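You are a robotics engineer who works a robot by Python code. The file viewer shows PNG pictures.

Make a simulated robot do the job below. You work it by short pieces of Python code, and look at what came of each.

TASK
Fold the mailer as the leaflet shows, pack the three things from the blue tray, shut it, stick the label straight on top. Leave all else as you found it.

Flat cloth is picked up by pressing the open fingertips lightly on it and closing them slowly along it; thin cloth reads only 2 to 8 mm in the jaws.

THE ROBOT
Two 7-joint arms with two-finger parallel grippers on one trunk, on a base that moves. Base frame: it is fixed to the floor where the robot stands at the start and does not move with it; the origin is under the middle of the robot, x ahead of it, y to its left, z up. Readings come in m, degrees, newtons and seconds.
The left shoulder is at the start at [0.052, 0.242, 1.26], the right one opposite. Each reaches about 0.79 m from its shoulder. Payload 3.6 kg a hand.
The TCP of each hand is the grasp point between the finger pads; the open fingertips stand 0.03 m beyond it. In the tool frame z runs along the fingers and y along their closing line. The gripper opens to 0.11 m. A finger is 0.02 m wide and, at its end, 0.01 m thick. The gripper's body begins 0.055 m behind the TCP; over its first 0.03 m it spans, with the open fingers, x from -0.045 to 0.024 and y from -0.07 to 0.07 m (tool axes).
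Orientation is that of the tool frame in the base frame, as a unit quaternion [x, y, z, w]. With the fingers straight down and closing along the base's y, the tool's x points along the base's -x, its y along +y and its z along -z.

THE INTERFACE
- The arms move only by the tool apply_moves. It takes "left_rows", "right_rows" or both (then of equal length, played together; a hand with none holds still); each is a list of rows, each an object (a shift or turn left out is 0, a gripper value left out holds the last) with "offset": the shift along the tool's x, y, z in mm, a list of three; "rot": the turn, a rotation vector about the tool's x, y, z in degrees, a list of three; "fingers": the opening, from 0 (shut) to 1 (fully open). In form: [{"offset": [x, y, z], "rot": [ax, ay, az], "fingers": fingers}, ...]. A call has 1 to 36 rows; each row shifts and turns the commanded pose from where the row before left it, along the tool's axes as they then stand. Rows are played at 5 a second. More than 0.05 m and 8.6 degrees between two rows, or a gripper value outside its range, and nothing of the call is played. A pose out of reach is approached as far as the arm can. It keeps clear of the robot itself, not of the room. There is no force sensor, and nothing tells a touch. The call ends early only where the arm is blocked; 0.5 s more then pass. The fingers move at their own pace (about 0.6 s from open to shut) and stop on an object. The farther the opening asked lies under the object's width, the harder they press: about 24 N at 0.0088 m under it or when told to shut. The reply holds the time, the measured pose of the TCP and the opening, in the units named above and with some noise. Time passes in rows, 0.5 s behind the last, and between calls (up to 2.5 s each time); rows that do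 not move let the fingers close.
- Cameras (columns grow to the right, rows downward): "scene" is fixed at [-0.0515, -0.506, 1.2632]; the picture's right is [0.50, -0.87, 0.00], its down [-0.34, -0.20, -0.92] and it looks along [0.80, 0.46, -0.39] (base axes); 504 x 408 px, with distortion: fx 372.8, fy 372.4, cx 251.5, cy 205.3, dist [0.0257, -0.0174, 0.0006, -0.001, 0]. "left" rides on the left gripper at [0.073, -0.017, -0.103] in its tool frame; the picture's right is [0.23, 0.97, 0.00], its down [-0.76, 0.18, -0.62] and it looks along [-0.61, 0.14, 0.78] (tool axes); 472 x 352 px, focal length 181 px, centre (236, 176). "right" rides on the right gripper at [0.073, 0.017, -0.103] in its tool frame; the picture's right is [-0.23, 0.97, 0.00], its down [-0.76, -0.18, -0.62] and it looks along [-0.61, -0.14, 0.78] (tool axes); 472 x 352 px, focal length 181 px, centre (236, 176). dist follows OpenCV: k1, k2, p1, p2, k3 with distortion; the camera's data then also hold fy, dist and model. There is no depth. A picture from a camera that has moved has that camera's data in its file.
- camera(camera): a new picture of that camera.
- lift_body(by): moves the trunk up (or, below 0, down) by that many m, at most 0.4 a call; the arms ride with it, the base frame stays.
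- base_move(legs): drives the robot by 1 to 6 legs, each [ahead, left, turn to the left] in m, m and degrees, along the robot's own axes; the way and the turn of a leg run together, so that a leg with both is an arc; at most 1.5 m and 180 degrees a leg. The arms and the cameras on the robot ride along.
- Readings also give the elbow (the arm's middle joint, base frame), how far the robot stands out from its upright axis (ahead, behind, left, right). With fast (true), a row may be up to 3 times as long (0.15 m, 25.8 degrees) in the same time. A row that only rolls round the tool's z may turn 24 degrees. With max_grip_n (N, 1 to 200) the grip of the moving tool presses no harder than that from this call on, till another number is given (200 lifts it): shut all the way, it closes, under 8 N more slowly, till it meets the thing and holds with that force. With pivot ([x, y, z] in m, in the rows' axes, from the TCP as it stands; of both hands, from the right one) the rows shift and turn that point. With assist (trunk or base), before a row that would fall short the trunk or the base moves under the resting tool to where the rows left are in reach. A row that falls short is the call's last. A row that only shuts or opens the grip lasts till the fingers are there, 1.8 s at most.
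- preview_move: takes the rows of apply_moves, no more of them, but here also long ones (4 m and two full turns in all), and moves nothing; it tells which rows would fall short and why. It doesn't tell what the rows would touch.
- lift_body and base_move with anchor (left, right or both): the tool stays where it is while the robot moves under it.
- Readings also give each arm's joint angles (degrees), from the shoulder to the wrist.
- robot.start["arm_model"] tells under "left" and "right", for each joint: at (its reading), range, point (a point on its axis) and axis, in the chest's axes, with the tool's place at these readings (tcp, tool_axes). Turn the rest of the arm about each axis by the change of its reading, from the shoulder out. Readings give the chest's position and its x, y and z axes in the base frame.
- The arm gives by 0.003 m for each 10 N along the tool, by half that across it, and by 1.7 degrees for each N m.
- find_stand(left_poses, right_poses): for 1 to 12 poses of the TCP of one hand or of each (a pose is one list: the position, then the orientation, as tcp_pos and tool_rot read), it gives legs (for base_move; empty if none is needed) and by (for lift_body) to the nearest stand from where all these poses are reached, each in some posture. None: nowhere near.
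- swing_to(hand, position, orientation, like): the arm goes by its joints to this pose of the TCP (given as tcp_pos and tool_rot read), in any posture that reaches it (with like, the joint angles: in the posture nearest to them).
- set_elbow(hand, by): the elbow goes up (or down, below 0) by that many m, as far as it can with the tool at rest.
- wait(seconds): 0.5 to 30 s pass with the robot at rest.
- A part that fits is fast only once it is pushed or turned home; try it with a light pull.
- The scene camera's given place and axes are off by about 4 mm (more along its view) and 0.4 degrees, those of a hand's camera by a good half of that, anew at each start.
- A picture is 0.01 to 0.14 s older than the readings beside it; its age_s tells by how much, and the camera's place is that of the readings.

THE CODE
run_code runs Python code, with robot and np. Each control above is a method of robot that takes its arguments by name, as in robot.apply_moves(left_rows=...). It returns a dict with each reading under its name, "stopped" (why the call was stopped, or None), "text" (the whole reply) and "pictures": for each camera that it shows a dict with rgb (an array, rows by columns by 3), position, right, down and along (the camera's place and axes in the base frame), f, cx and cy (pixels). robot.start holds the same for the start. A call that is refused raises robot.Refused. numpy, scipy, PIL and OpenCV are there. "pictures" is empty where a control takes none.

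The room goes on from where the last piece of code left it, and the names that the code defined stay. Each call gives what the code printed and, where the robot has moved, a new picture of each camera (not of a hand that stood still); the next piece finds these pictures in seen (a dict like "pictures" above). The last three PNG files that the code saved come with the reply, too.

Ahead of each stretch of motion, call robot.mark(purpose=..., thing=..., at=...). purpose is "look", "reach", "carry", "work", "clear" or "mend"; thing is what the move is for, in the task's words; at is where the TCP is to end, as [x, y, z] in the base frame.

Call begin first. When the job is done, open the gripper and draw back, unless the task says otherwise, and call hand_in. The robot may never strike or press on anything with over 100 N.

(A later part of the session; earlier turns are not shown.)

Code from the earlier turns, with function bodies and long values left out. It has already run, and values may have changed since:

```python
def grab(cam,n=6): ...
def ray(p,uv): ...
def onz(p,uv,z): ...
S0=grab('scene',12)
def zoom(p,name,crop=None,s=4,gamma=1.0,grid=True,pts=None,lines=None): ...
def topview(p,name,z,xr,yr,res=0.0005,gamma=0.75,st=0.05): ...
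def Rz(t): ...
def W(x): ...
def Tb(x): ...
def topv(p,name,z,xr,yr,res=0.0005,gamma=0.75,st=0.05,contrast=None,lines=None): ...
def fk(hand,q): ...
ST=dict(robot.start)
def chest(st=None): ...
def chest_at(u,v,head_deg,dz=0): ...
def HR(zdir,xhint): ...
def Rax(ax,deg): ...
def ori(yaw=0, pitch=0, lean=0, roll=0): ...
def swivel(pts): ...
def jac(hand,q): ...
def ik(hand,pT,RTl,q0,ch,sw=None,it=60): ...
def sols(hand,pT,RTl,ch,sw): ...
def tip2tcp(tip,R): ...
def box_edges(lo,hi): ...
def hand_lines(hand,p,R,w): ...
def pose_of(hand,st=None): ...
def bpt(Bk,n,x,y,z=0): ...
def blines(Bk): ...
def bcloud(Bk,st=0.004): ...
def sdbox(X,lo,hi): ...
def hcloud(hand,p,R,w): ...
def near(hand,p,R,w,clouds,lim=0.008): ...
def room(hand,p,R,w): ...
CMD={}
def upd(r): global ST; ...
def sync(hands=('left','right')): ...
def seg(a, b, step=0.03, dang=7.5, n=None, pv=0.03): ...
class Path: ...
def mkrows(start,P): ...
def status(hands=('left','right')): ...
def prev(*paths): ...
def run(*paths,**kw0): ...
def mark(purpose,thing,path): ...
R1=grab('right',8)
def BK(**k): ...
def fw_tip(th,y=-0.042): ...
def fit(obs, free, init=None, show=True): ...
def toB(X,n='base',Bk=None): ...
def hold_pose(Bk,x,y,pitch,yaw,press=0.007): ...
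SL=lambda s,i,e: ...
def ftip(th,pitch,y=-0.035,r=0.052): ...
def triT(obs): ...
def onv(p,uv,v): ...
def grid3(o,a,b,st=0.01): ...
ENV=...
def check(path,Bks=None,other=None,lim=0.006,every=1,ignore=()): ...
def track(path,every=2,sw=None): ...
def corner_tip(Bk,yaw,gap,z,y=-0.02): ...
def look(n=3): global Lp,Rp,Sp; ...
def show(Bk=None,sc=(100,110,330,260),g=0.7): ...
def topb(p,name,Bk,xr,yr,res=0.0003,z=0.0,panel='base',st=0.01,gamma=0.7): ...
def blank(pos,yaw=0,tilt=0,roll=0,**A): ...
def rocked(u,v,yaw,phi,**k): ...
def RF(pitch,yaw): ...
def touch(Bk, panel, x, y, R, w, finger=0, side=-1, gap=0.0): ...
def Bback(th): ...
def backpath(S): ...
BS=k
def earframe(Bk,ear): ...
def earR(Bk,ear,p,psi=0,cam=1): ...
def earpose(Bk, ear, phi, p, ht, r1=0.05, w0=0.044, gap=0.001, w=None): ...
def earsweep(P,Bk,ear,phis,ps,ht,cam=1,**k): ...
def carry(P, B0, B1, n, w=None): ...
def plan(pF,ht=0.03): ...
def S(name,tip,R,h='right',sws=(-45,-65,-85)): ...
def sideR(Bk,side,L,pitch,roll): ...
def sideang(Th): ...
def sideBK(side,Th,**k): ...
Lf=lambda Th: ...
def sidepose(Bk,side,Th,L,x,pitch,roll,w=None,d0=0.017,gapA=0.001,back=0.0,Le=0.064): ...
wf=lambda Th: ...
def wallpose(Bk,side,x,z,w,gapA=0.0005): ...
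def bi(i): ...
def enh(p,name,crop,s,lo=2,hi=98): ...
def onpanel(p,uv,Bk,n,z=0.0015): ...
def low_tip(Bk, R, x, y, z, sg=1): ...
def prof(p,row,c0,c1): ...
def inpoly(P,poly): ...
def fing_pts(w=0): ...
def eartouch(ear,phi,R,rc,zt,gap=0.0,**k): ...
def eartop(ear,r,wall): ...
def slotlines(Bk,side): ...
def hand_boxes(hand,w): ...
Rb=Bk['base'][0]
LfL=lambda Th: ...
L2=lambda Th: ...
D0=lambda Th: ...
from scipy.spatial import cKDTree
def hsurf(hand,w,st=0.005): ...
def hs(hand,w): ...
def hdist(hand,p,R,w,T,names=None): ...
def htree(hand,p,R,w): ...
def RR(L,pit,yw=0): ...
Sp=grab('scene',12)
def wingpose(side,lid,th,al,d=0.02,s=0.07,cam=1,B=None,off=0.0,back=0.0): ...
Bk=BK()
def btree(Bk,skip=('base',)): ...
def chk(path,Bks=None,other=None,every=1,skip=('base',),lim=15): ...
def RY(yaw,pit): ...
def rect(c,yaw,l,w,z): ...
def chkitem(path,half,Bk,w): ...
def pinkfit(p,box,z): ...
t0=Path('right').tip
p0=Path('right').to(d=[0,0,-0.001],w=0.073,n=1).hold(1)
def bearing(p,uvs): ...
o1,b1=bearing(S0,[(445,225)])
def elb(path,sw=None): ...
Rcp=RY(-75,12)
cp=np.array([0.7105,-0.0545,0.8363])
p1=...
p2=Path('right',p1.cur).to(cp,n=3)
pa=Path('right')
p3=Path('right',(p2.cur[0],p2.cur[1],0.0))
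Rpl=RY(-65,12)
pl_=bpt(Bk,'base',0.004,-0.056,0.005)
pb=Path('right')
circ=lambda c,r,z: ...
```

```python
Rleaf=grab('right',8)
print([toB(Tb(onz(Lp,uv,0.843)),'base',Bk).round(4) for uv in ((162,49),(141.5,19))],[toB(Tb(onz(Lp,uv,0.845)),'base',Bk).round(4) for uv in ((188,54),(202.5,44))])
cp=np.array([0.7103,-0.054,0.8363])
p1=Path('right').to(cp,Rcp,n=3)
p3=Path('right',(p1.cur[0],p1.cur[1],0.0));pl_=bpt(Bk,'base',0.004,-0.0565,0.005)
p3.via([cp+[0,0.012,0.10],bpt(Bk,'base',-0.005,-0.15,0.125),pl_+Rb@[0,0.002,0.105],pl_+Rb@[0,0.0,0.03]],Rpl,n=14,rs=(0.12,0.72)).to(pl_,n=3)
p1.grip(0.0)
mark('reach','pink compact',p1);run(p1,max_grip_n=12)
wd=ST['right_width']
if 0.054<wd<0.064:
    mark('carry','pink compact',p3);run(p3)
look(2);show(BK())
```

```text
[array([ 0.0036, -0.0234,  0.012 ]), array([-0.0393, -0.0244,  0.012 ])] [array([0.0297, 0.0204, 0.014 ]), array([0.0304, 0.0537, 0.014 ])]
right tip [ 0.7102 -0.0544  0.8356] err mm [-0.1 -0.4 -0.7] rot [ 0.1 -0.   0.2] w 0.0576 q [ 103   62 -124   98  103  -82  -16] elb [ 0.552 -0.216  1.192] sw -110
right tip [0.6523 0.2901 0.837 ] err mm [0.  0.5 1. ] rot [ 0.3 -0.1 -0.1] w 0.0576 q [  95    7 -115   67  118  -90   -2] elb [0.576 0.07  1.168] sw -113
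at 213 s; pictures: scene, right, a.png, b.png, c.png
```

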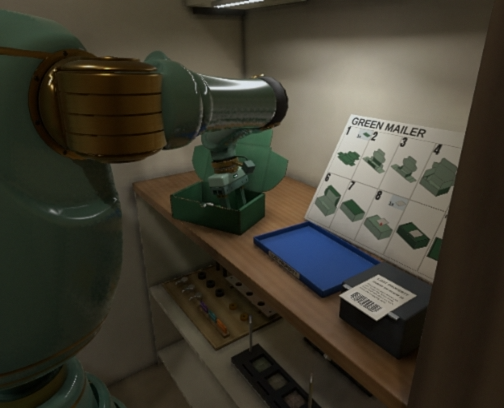

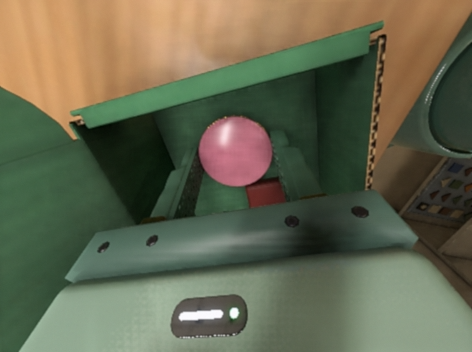

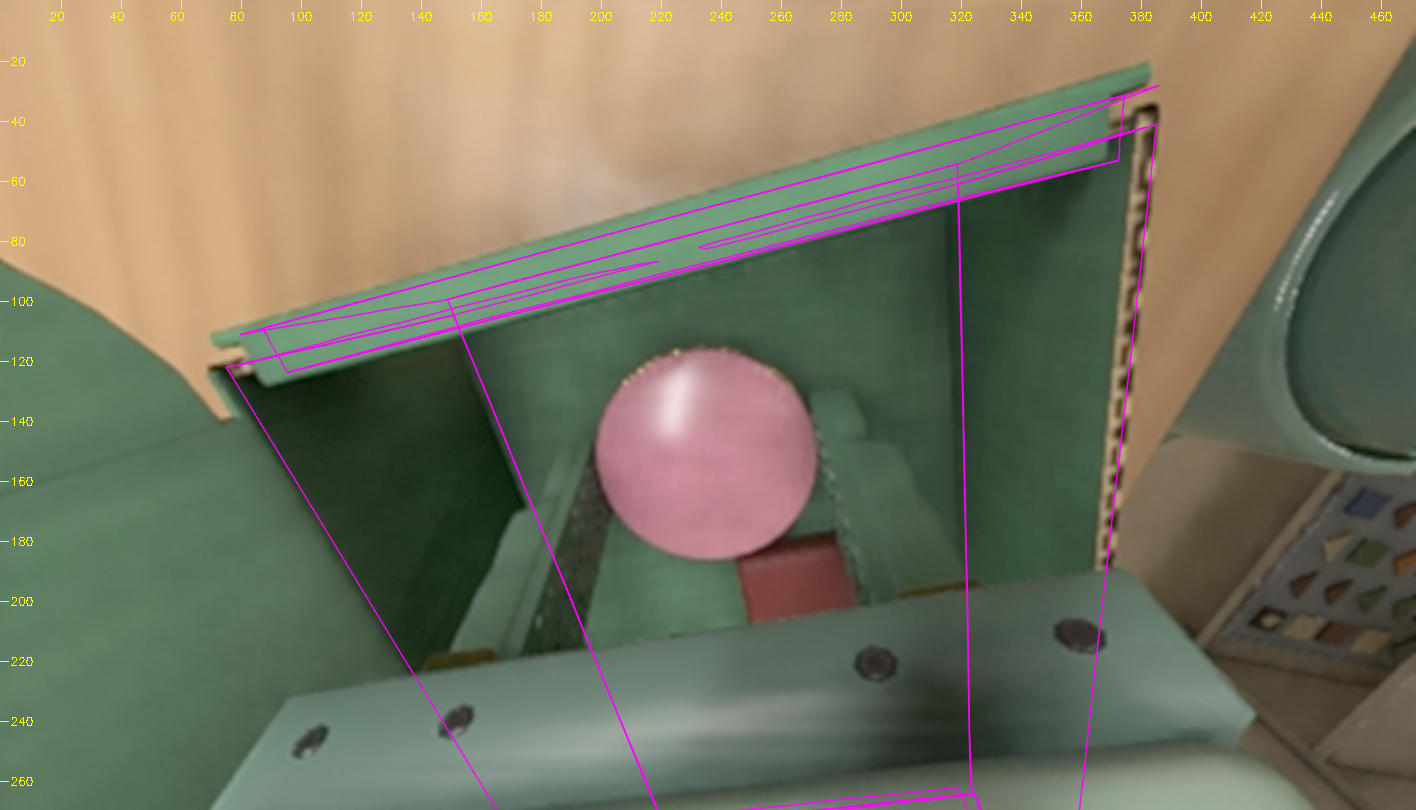

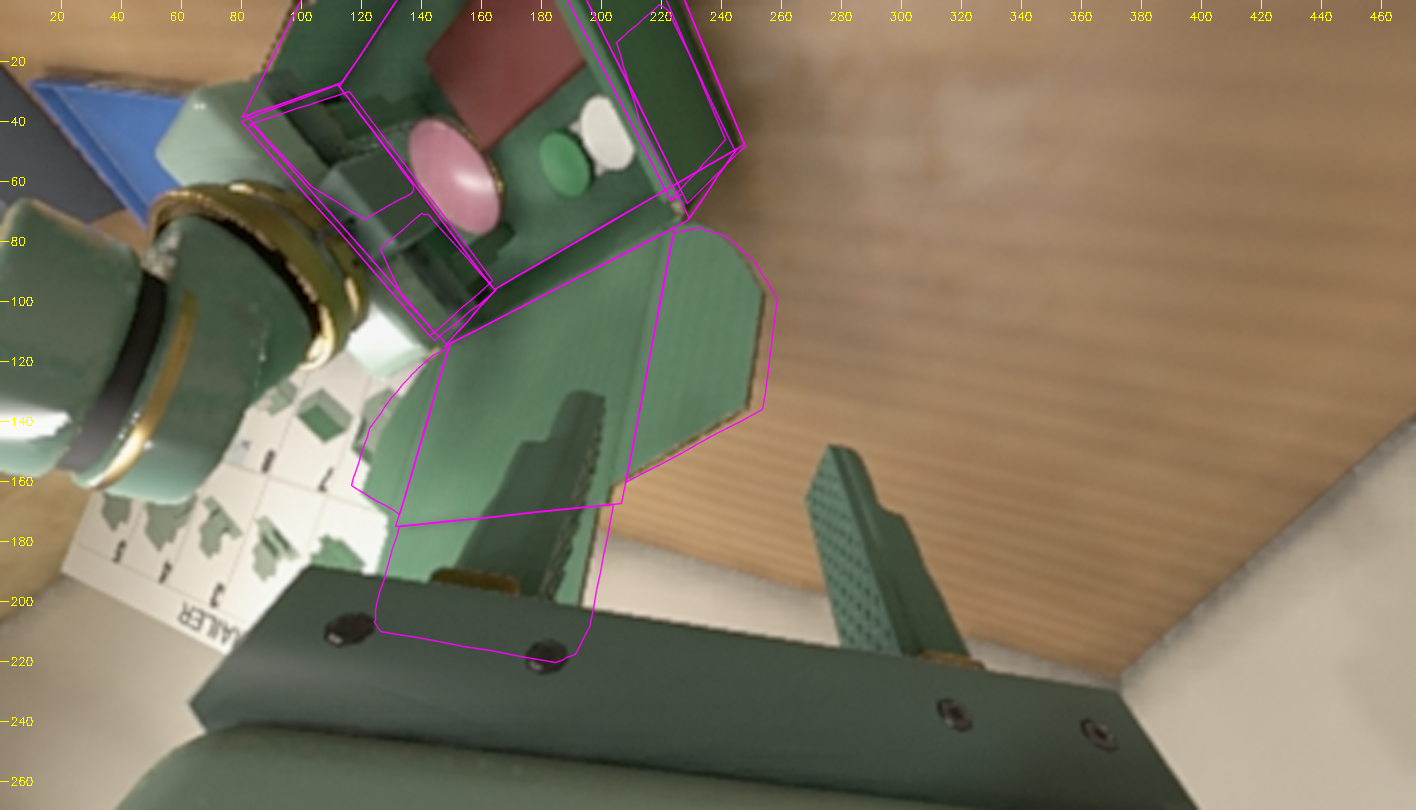

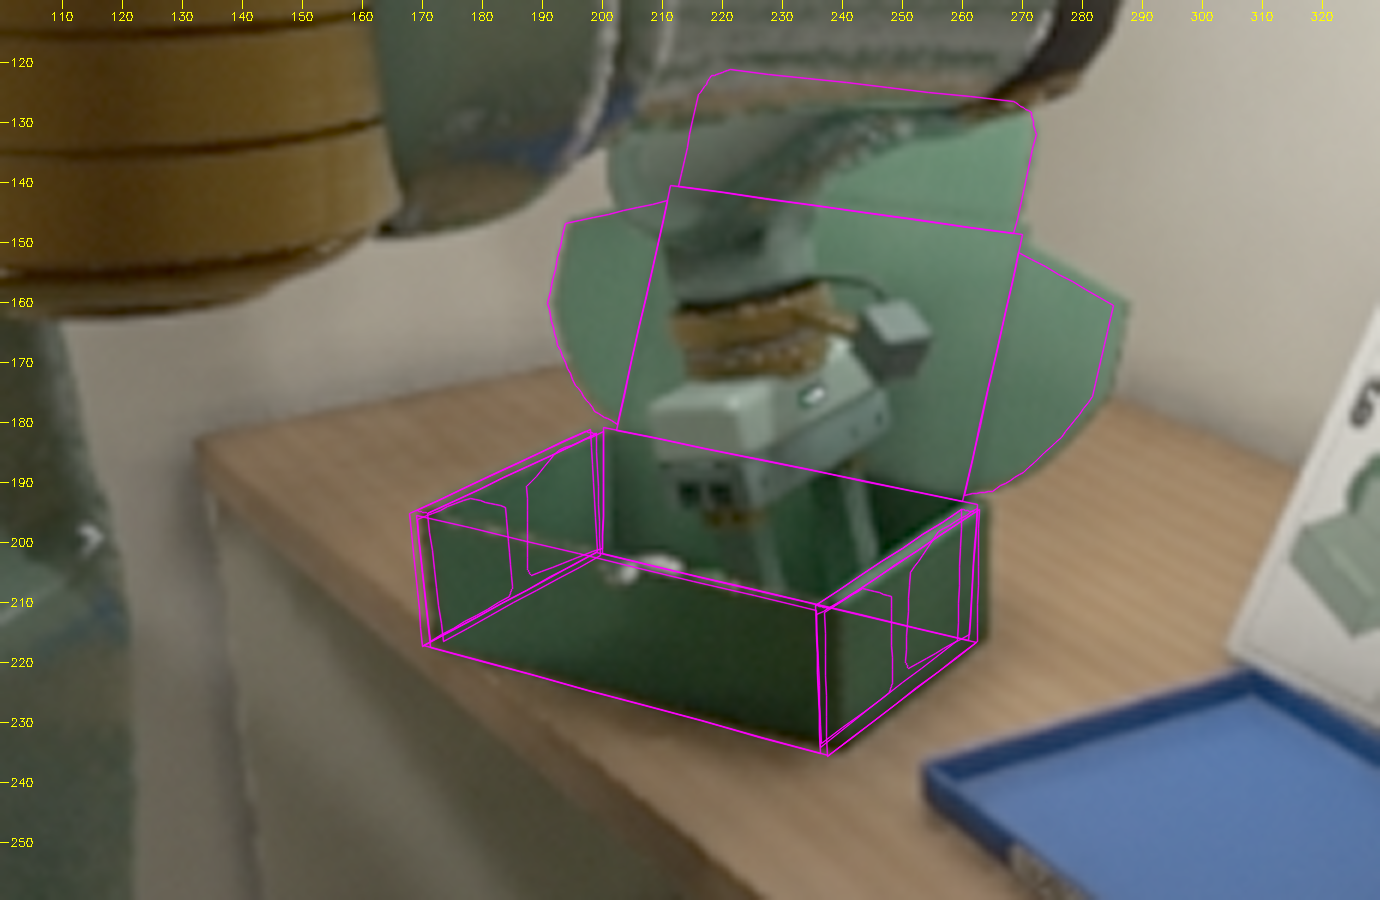

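```python
Rbox=Rp
t0=Path('right').tip
p0=Path('right').to(d=[0,0,-0.001],w=0.068,n=1).hold(1)
t,R=wingpose('R',-20,42,38,cam=-1,back=0.06,off=-0.015)
p1=Path('right',p0.cur).to(d=Rb@[-0.001,0.002,0.03],n=1).via([t0+Rb@[-0.008,0.0,0.10],bpt(Bk,'base',0.0,-0.12,0.17),t+Rb@[-0.035,-0.012,0.012],t],R,0.06,n=11,rs=(0.2,1))
chk(p1,BK(),Path('left'),lim=25);track(p1)
pa=Path('right');pa.P=p0.P+p1.P;pa.cur=p1.cur;prev(pa);print(toB(t,'base',Bk))
```

```text
right 0 ['finm-B 17']
  right 1 ['finp-F 22']
  right 2 ['tipp-F 25']
right ik err 0.000 min [  97.    8. -117.   52.  121.  -98.   -3.] max [ 116.   31. -112.   81.  162.  -84.    5.] end [ 110.   27. -117.   52.  162.  -84.   -3.] elbow vmax 0.068 zmin 1.184
right 14 every row is in reach
[ 0.0985 -0.1499  0.1824]
at 213 s; pictures: scene
```

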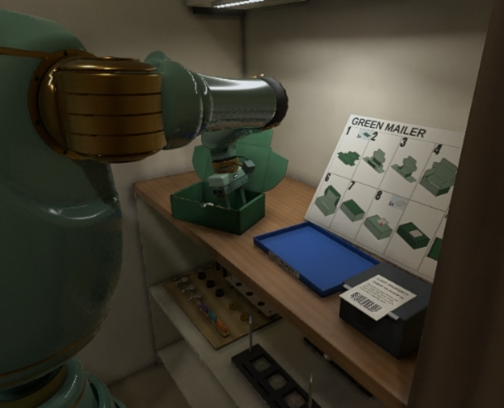

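```python
mark('reach','right wing of the lid',p1);run(pa,max_grip_n=200);status(['left'])
look(6);show(BK())
```

```text
right tip [0.779  0.2436 1.0144] err mm [ 1.5 -1.4  1. ] rot [ 0.6 -0.  -0.1] w 0.06 q [103  29 -98  52 149 -91   4] elb [ 0.598 -0.046  1.22 ] sw -97
left tip [0.653  0.524  1.0108] err mm [ 0.6  2.9 -0.9] rot [0.  0.1 0.1] w 0.0599 q [  77    8  -23   49  102 -132   29] elb [0.342 0.547 1.113] sw 24
at 217 s; pictures: scene, right, a.png, b.png, c.png
```

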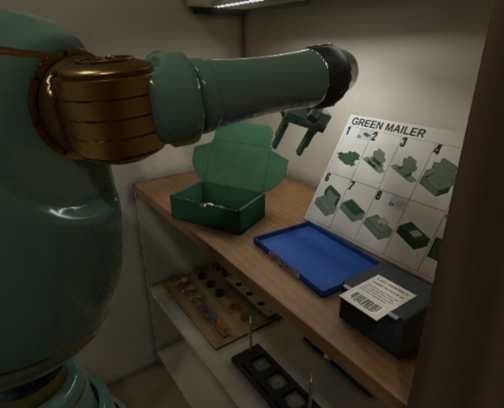

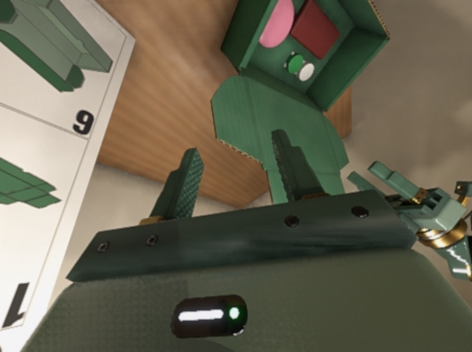

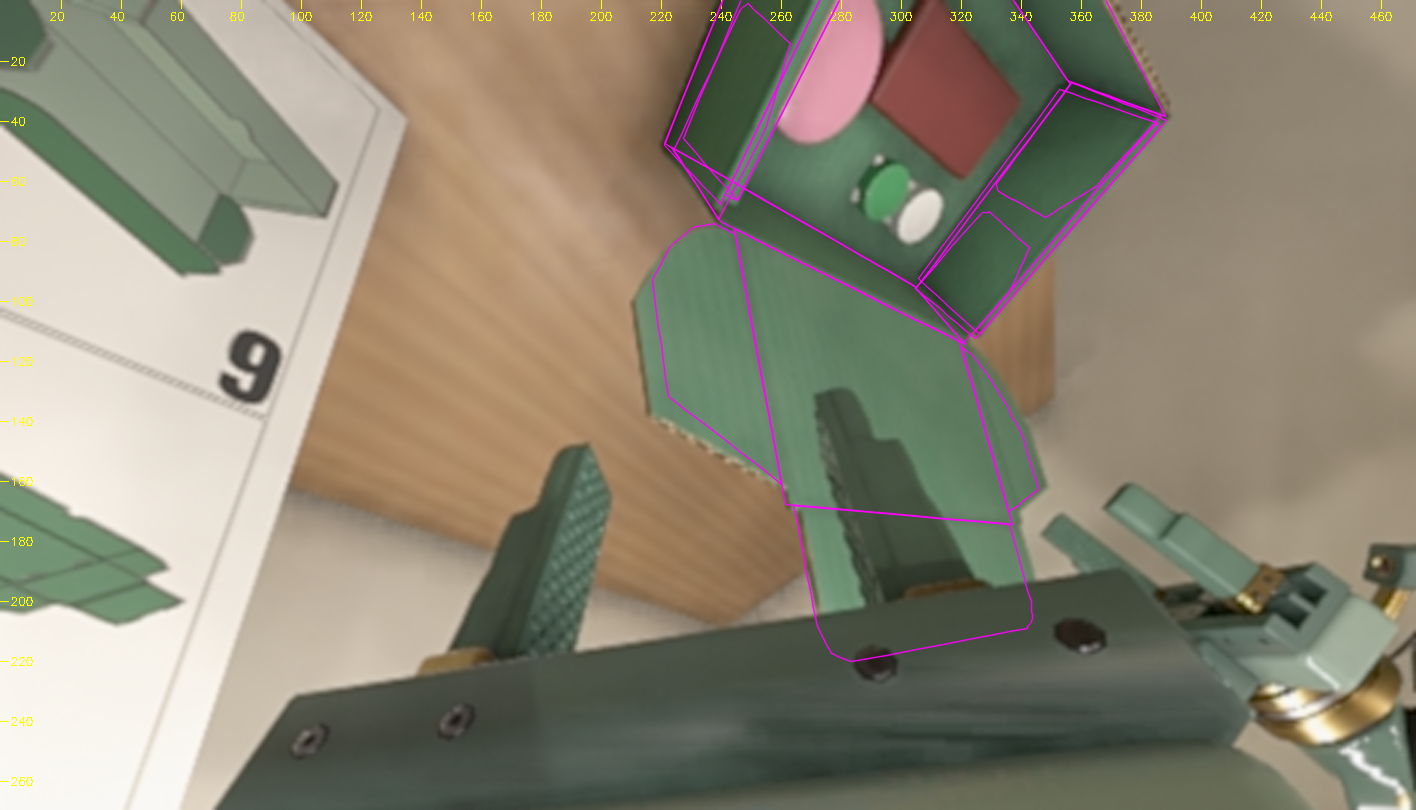

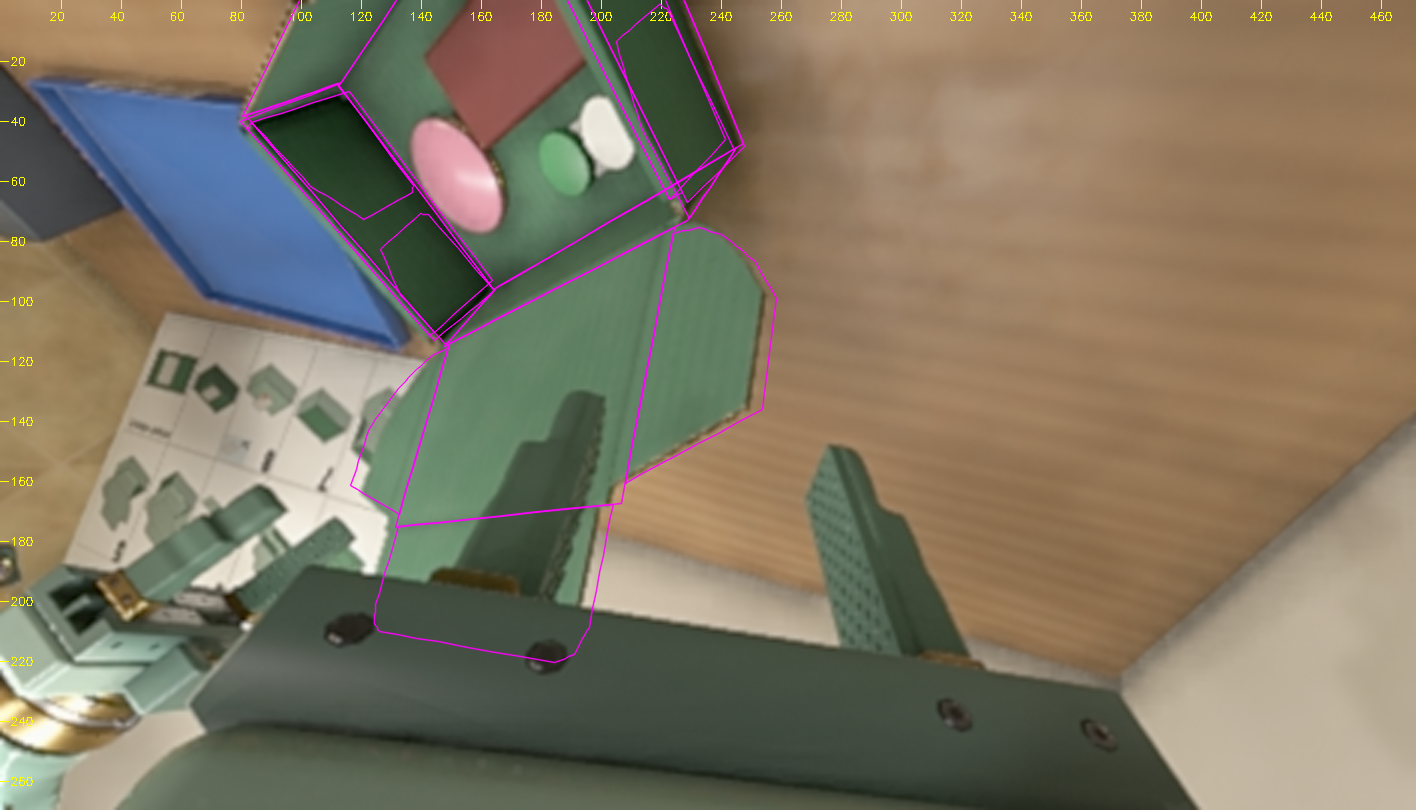

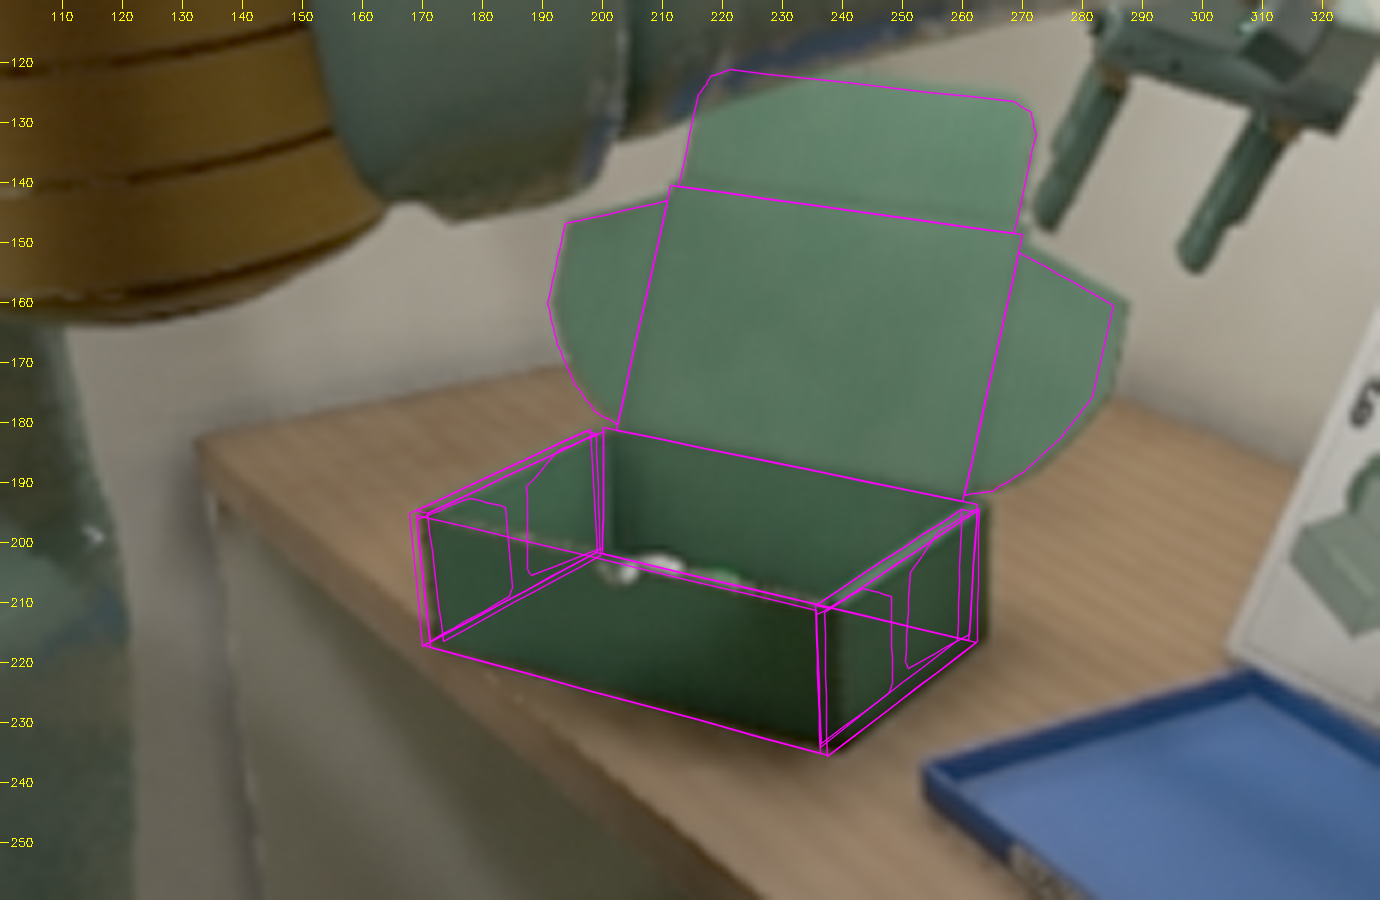

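```python
zoom(Rp,'a.png',(200,20,400,185),6.5,0.6);zoom(Lp,'b.png',(70,20,270,185),6.5,0.6)
```

```text
at 217 s; pictures: a.png, b.png
```

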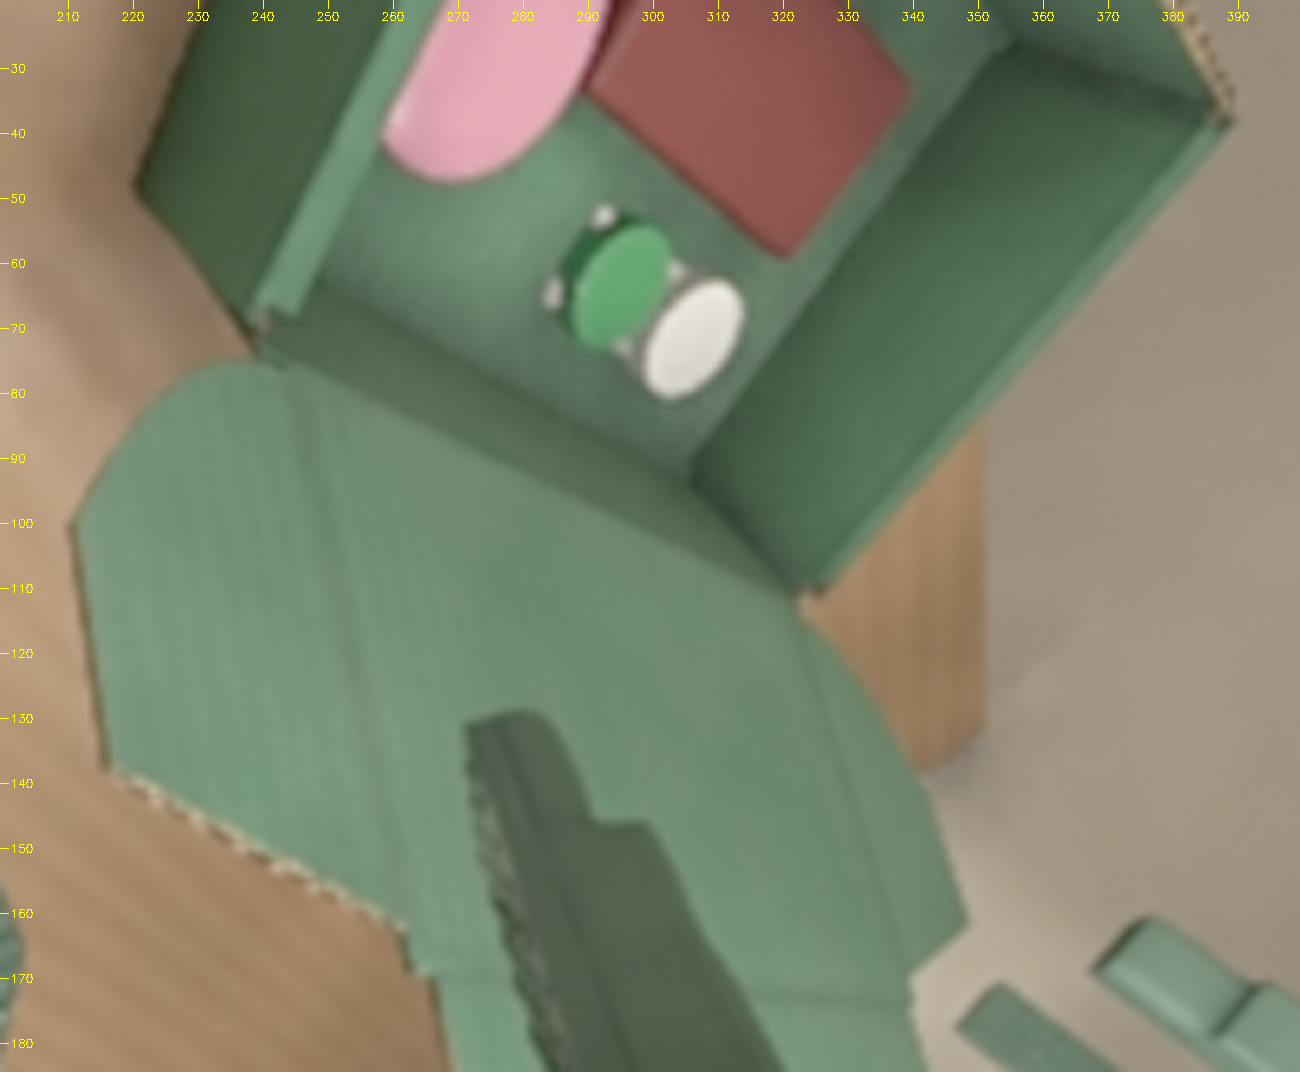

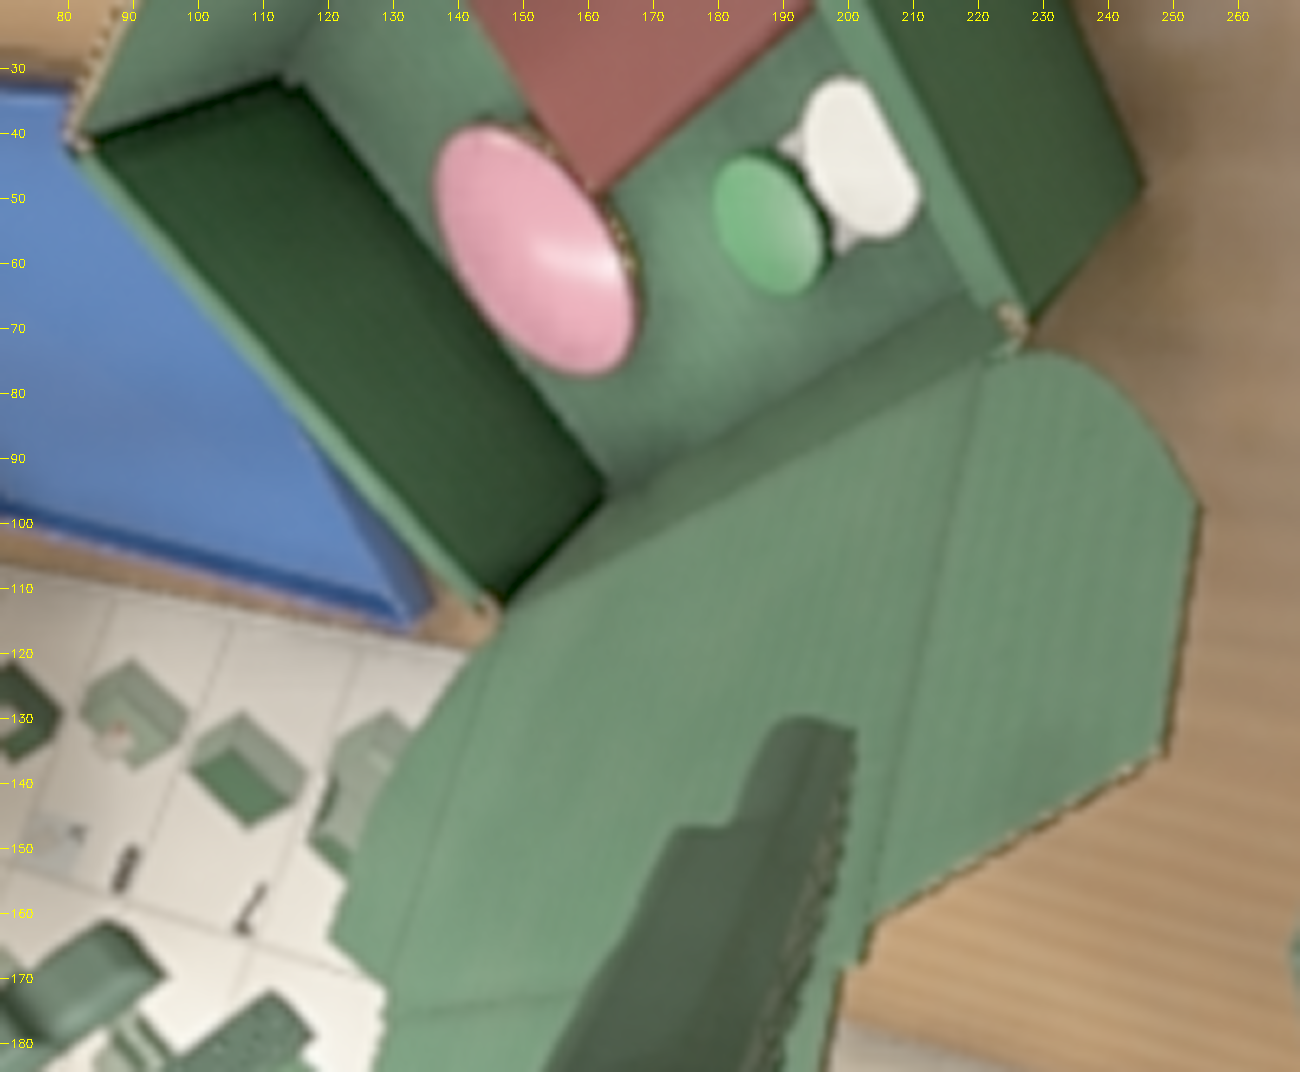

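```python
zi=0.0015
obsR=[(Rp,(211.5,100),'WR',0.058,0.056,zi),(Rp,(217,137.5),'WR',0.058,0.097,zi),(Rp,(262,162.5),'WR',0,0.116,zi),(Rp,(263.5,169),'lid',0.124,-0.0975,zi),(Rp,(243.5,76.5),'lid',0,-0.0975,zi),
      (Rp,(348.5,161.5),'WL',0.058,-0.097,zi),(Rp,(339.5,170),'WL',0,-0.116,zi),(Rp,(220.5,48.5),'base',0.0655,-0.1105,-0.0015),(Rp,(388.5,38),'base',-0.0655,0.109,0.0655)]
obsL=[(Lp,(254,98),'WL',0.058,-0.056,zi),(Lp,(248.5,135.5),'WL',0.058,-0.097,zi),(Lp,(203.5,161),'WL',0,-0.116,zi),(Lp,(202,168),'lid',0.124,0.0975,zi),(Lp,(220.5,76.5),'lid',0,0.0975,zi),
      (Lp,(120.5,163.5),'WR',0.058,0.097,zi),(Lp,(128.5,172),'WR',0,0.116,zi),(Lp,(246,48),'base',0.0655,0.1105,-0.0015),(Lp,(80,41.5),'base',-0.0655,-0.109,0.0655)]
k=fit(obsR+obsL,['u','v','yaw','B','lid','WL','WR'])
kR=fit(obsR,['u','v','lid','WL','WR'],{'B':k['B'],'yaw':k['yaw']});kL=fit(obsL,['u','v','lid','WL','WR'],{'B':k['B'],'yaw':k['yaw']})
for a,b in (((217,137.5),(120.5,163.5)),((348.5,161.5),(248.5,135.5)),((262,162.5),(128.5,172)),((339.5,170),(203.5,161))):
    X,r=triT([(Rp,a),(Lp,b)]);print(toB(X,'lid',blank(**k)).round(4),r)
```

```text
{'u': np.float64(626.4), 'v': np.float64(337.4), 'yaw': np.float64(25.6), 'B': np.float64(81.7), 'lid': np.float64(-14.9), 'WL': np.float64(1.4), 'WR': np.float64(2.9)} res [-1.6 -0.6 -1.  -1.4 -0.3 -1.4 -0.3 -1.2 -1.3  1.   0.1  0.4 -1.2 -0.4 -2.4 -0.6 -0.3  0.5  1.2 -0.6  0.7 -1.8  0.4 -1.4  0.4 -1.7  3.1  0.2 -0.6  0.1  1.8 -0.9  1.9 -0.4  0.3  0.5]
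{'u': np.float64(624.7), 'v': np.float64(339.1), 'lid': np.float64(-16.1), 'WL': np.float64(1.9), 'WR': np.float64(2.4)} res [-0.   0.4  0.1 -0.4  0.  -1.  -0.  -0.8  0.4  1.   0.1  0.5 -1.6 -0.2 -0.8 -0.5  0.6  0.7]
{'u': np.float64(626.7), 'v': np.float64(334.5), 'lid': np.float64(-16.2), 'WL': np.float64(0.3), 'WR': np.float64(2.3)} res [-0.3  0.9 -0.3 -0.4  0.  -0.9  0.1 -1.2  1.1  0.3 -0.1  0.4  2.2 -0.7 -0.  -0.2 -0.8  0.7]
[ 0.0972 -0.1537  0.0035] [ 0.1 -0.5  0.1  0.2]
[0.0973 0.1544 0.0027] [-0.2  0.5 -0.2 -1.2]
[ 0.1184 -0.0991  0.0031] [ 0.  -0.2  0.   0.1]
[0.1176 0.0984 0.0025] [-0.1  0.3 -0.1 -0.5]
at 217 s; pictures: none, as the robot has not moved
```

```python
BS.update(pos=[0.6258,0.3372,0.831],yaw=25.6,B=82,lid=-15.7,WL=1,WR=2.5);Bk=BK();Rb=Bk['base'][0]
AL=35
def jaws(thw,thh,ga=0.0,gb=0.0):
    D=np.radians(thh-thw);a=-0.012*np.tan(D)+0.0015/np.cos(D)+ga;b=-min(0.058,0.053/np.cos(D))*np.sin(D)-0.0015*np.cos(D)-gb
    return a-b,(a+b)/2
def wingpaths():
    out={};states=[]
    for side,h in (('L','left'),('R','right')):
        p=Path(h);w,off=jaws(2,42,0.009,0.009)
        t,R=wingpose(side,-15.7,42,AL,cam=-1,off=off,back=0.03);p.to(t,R,0.06 if abs(w-0.06)<0.004 else w,n=1)
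        w2,off=jaws(2,42,0.007,0.007)
        t,R=wingpose(side,-15.7,42,AL,cam=-1,off=off);p.to(t,R,w2,n=2);out[h]=p
    return out
WP=wingpaths();print(jaws(2,42,0.009,0.009),jaws(2,42,0.007,0.007))
for h in WP: chk(WP[h],BK(),None,lim=12)
SEQ=[(2,42,-15.7,82),(13,43,-15.7,82),(26,46,-15.7,82),(39,51,-15.7,82),(52,57,-15.7,82),(63,63,-15.5,82)]
SEQ2=[(69,-14,83),(75,-12,85),(81,-9,87),(86,-5,89),(90,0,90),(93,6,90),(95,12,90),(96,18,90)]
def wingfold(starts):
    out={}
    for side,h in (('L','left'),('R','right')):
        p=Path(h,starts[h]);wprev=p.cur[2]
        for thw,thh,lid,B in SEQ:
            w,off=jaws(thw,thh);t,R=wingpose(side,lid,thh,AL,cam=-1,off=off,B=B);p.to(t,R,wprev,n=1);wprev=max(0,w-0.002) if thw<60 else 0.0
        p.grip(0.0)
        for th,lid,B in SEQ2:
            t,R=wingpose(side,lid,th,AL,cam=-1,B=B);p.to(t+[0,0,-0.001],R,0.0,n=1)
        out[h]=p
    return out
WF=wingfold({h:WP[h].cur for h in WP});print([round(p[2],4) for p in WF['left'].P])
for h in WF:
    pa=Path(h);pa.P=WP[h].P+WF[h].P
    for lid in (25,32,39,46,50):
        t,R=wingpose('L' if h=='left' else 'R',lid,96,AL,cam=-1,B=90);pa.cur=pa.P[-1];pa.to(t,R,0.0,n=1)
    track(pa);elb(pa);globals()['full'+h]=pa
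    q=Path(h);q.P=pa.P[-5:];chk(q,lambda i:BK(lid=(25,32,39,46,50)[i],B=90,WL=96,WR=96),None,skip=('base','WL','WR'),lim=16)
prev(fullleft,fullright)
chk(fullleft,None,fullright,lim=40)
```

```text
(np.float64(0.04831966338636881), np.float64(-0.023270916333313345)) (np.float64(0.04431966338636881), np.float64(-0.023270916333313345))
  left 0 ['tipp-WL 9']
  left 1 ['tipp-WL 8']
  left 2 ['tipm-WL 7']
  right 0 ['tipm-WR 10']
  right 1 ['tipm-WR 9']
  right 2 ['tipp-WR 7']
[np.float64(0.0443), np.float64(0.0283), np.float64(0.0231), np.float64(0.0159), np.float64(0.0097), np.float64(0.0046), 0.0, 0.0, 0.0, 0.0, 0.0, 0.0, 0.0, 0.0, 0.0]
left ik err 0.000 min [  18.   -0.  -51.   47.  -40. -136.   22.] max [ 75.  10. -23. 113.  96. -72.  94.] end [ 18.  10. -51. 107. -40. -72.  94.] elbow vmax 0.530 zmin 0.896
elbow vmin [0.138 0.447 0.896] end q [ 18.  10. -51. 107. -40. -72.  94.] 0.0
  left 0 ['tipm-lid 11']
  left 1 ['tipm-lid 11']
  left 2 ['tipm-lid 11']
  left 3 ['tipm-lid 11']
  left 4 ['tipm-lid 11']
right ik err 0.000 min [  72.   23. -113.   46.    9. -117.    0.] max [100.  34. -97. 120. 146. -80. 156.] end [  72.   31. -113.  114.    9. -117.  156.] elbow vmax -0.011 zmin 1.067
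elbow vmin [ 0.589 -0.077  1.118] end q [  72.   31. -113.  114.    9. -117.  156.] 0.0
  right 0 ['tipp-lid 11']
  right 1 ['tipp-lid 11']
  right 2 ['tipp-lid 11']
  right 3 ['tipp-lid 11']
  right 4 ['tipp-lid 11', 'table 8']
left 23 every row is in reach
right 23 every row is in reach
  left 17 ['body-obody 40']
  left 18 ['body-obody 40']
  left 19 ['body-obody 40']
  left 20 ['body-obody 40']
  left 21 ['body-obody 40']
  left 22 ['body-obody 40']
at 217 s; pictures: scene
```

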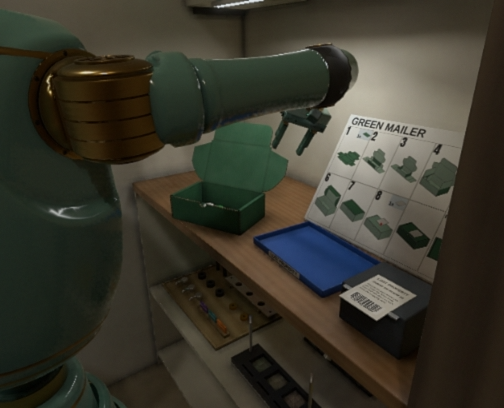

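```python
mark('reach','wings of the lid',WP['right']);run(WP['left'],WP['right'])
look(3);L=blines(BK())
zoom(Rp,'a.png',(140,20,400,215),5,0.6,lines=L);zoom(Lp,'b.png',(70,20,330,215),5,0.6,lines=L);zoom(Sp,'c.png',(160,100,330,245),7,0.6)
```

```text
left tip [0.6632 0.4995 0.9597] err mm [-2.4  1.4  1.3] rot [ 0.   0.1 -0.2] w 0.044 q [  73    5  -25   48   92 -123   22] elb [0.344 0.524 1.092] sw 25
right tip [0.7769 0.2675 0.9604] err mm [0.9 0.1 2.1] rot [0.3 0.3 0. ] w 0.0443 q [ 95  24 -94  46 142 -89   1] elb [ 0.599 -0.012  1.184] sw -93
at 219 s; pictures: scene, right, left, a.png, b.png, c.png
```

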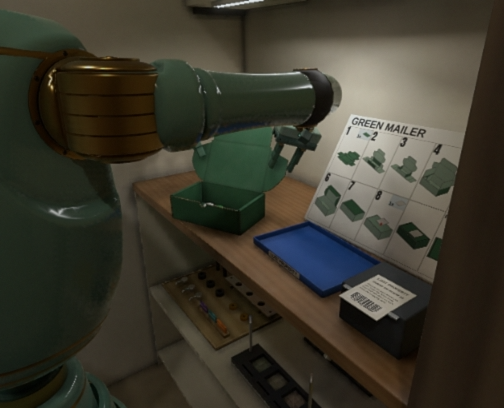

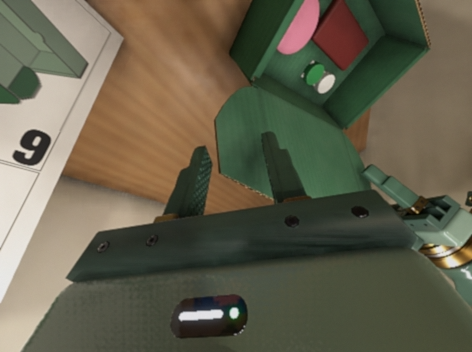

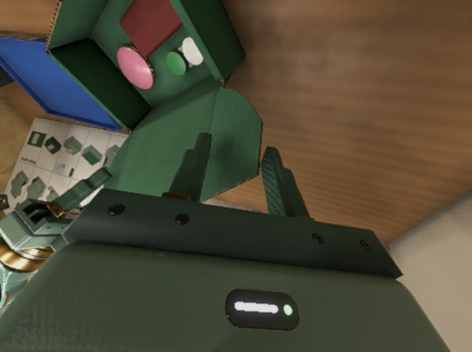

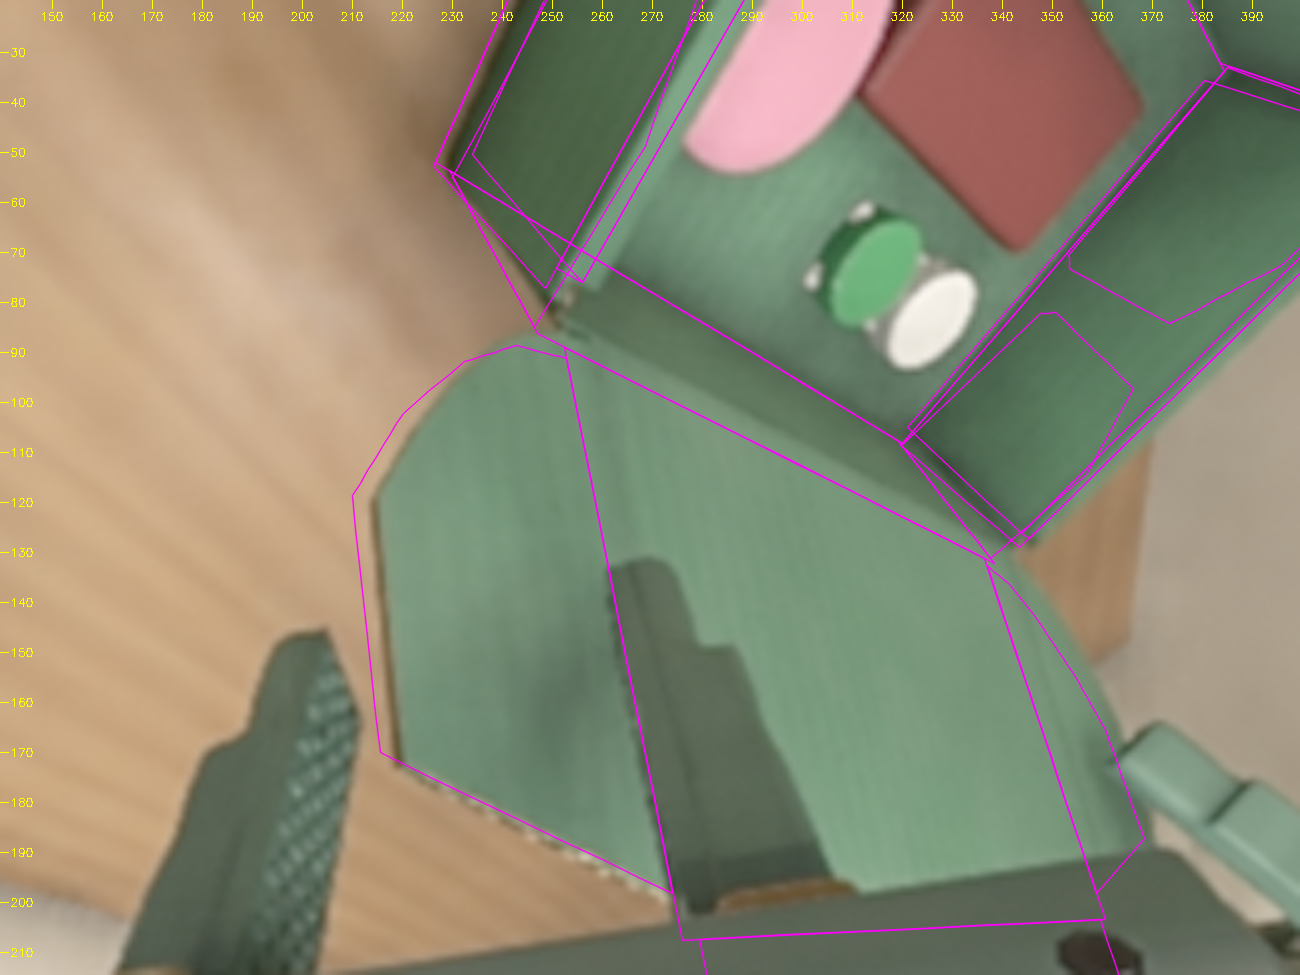

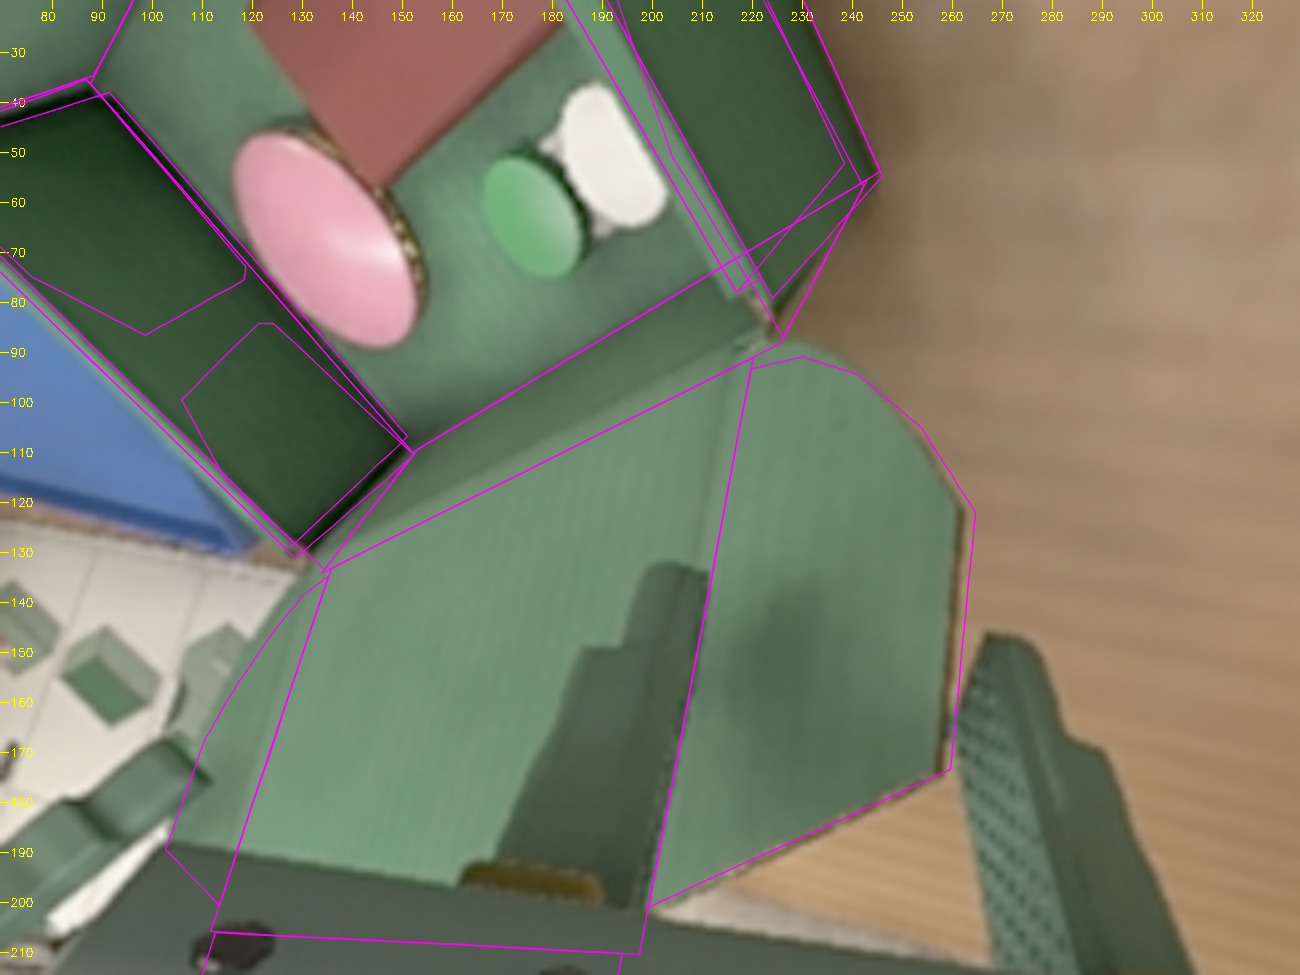

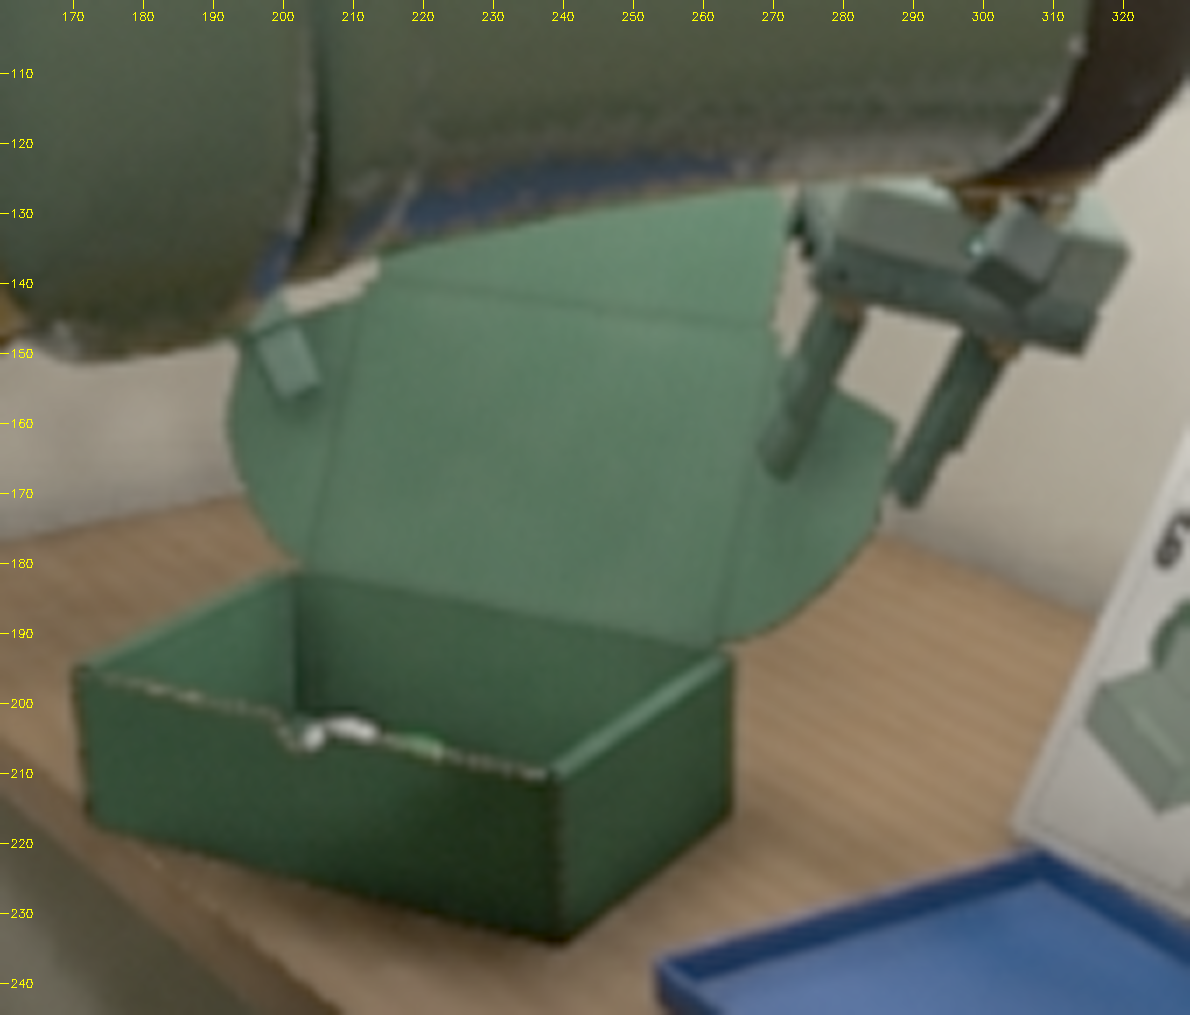

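```python
WF=wingfold({h:tuple(CMD[h]) for h in ('left','right')})
def part(p,a,b):
    q=Path(p.h);q.P=p.P[a:b];q.cur=q.P[-1];return q
mark('work','wings of the lid',WF['right'])
ok=run(part(WF['left'],0,7),part(WF['right'],0,7))
if ok and all(0.0003<ST[h+'_width']<0.009 for h in ('left','right')):
    run(part(WF['left'],7,None),part(WF['right'],7,None))
look(3);L=blines(BK(lid=18,B=90,WL=96,WR=96))
zoom(Rp,'a.png',(100,0,400,215),4.5,0.6,lines=L);zoom(Lp,'b.png',(70,0,370,215),4.5,0.6,lines=L);zoom(Sp,'c.png',(130,100,300,245),7,0.6,lines=L)
```

```text
left tip [0.6559 0.4707 0.9692] err mm [-0.7  0.6  2. ] rot [-0.6 -0.5  0.4] w 0.0024 q [  68    5  -32   67   89 -128   57] elb [0.333 0.523 1.063] sw 32
right tip [0.7477 0.2773 0.9696] err mm [-0.9 -0.6  2.4] rot [ 0.9  0.2 -0. ] w 0.0025 q [ 103   28 -104   70  127  -76   35] elb [ 0.598 -0.038  1.217] sw -103
left tip [0.6043 0.4326 0.9585] err mm [-1.9 -1.   2.6] rot [ 0.4 -0.6 -0.4] w 0.0025 q [  48   14  -57  112   35 -118  102] elb [0.257 0.525 0.973] sw 46
right tip [0.6886 0.2618 0.9594] err mm [-0.   0.3  3.4] rot [ 0.5 -0.9  0.3] w 0.0024 q [ 107   29 -122  118   54  -90  143] elb [ 0.601 -0.047  1.226] sw -116
at 223 s; pictures: scene, right, left, a.png, b.png, c.png
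```

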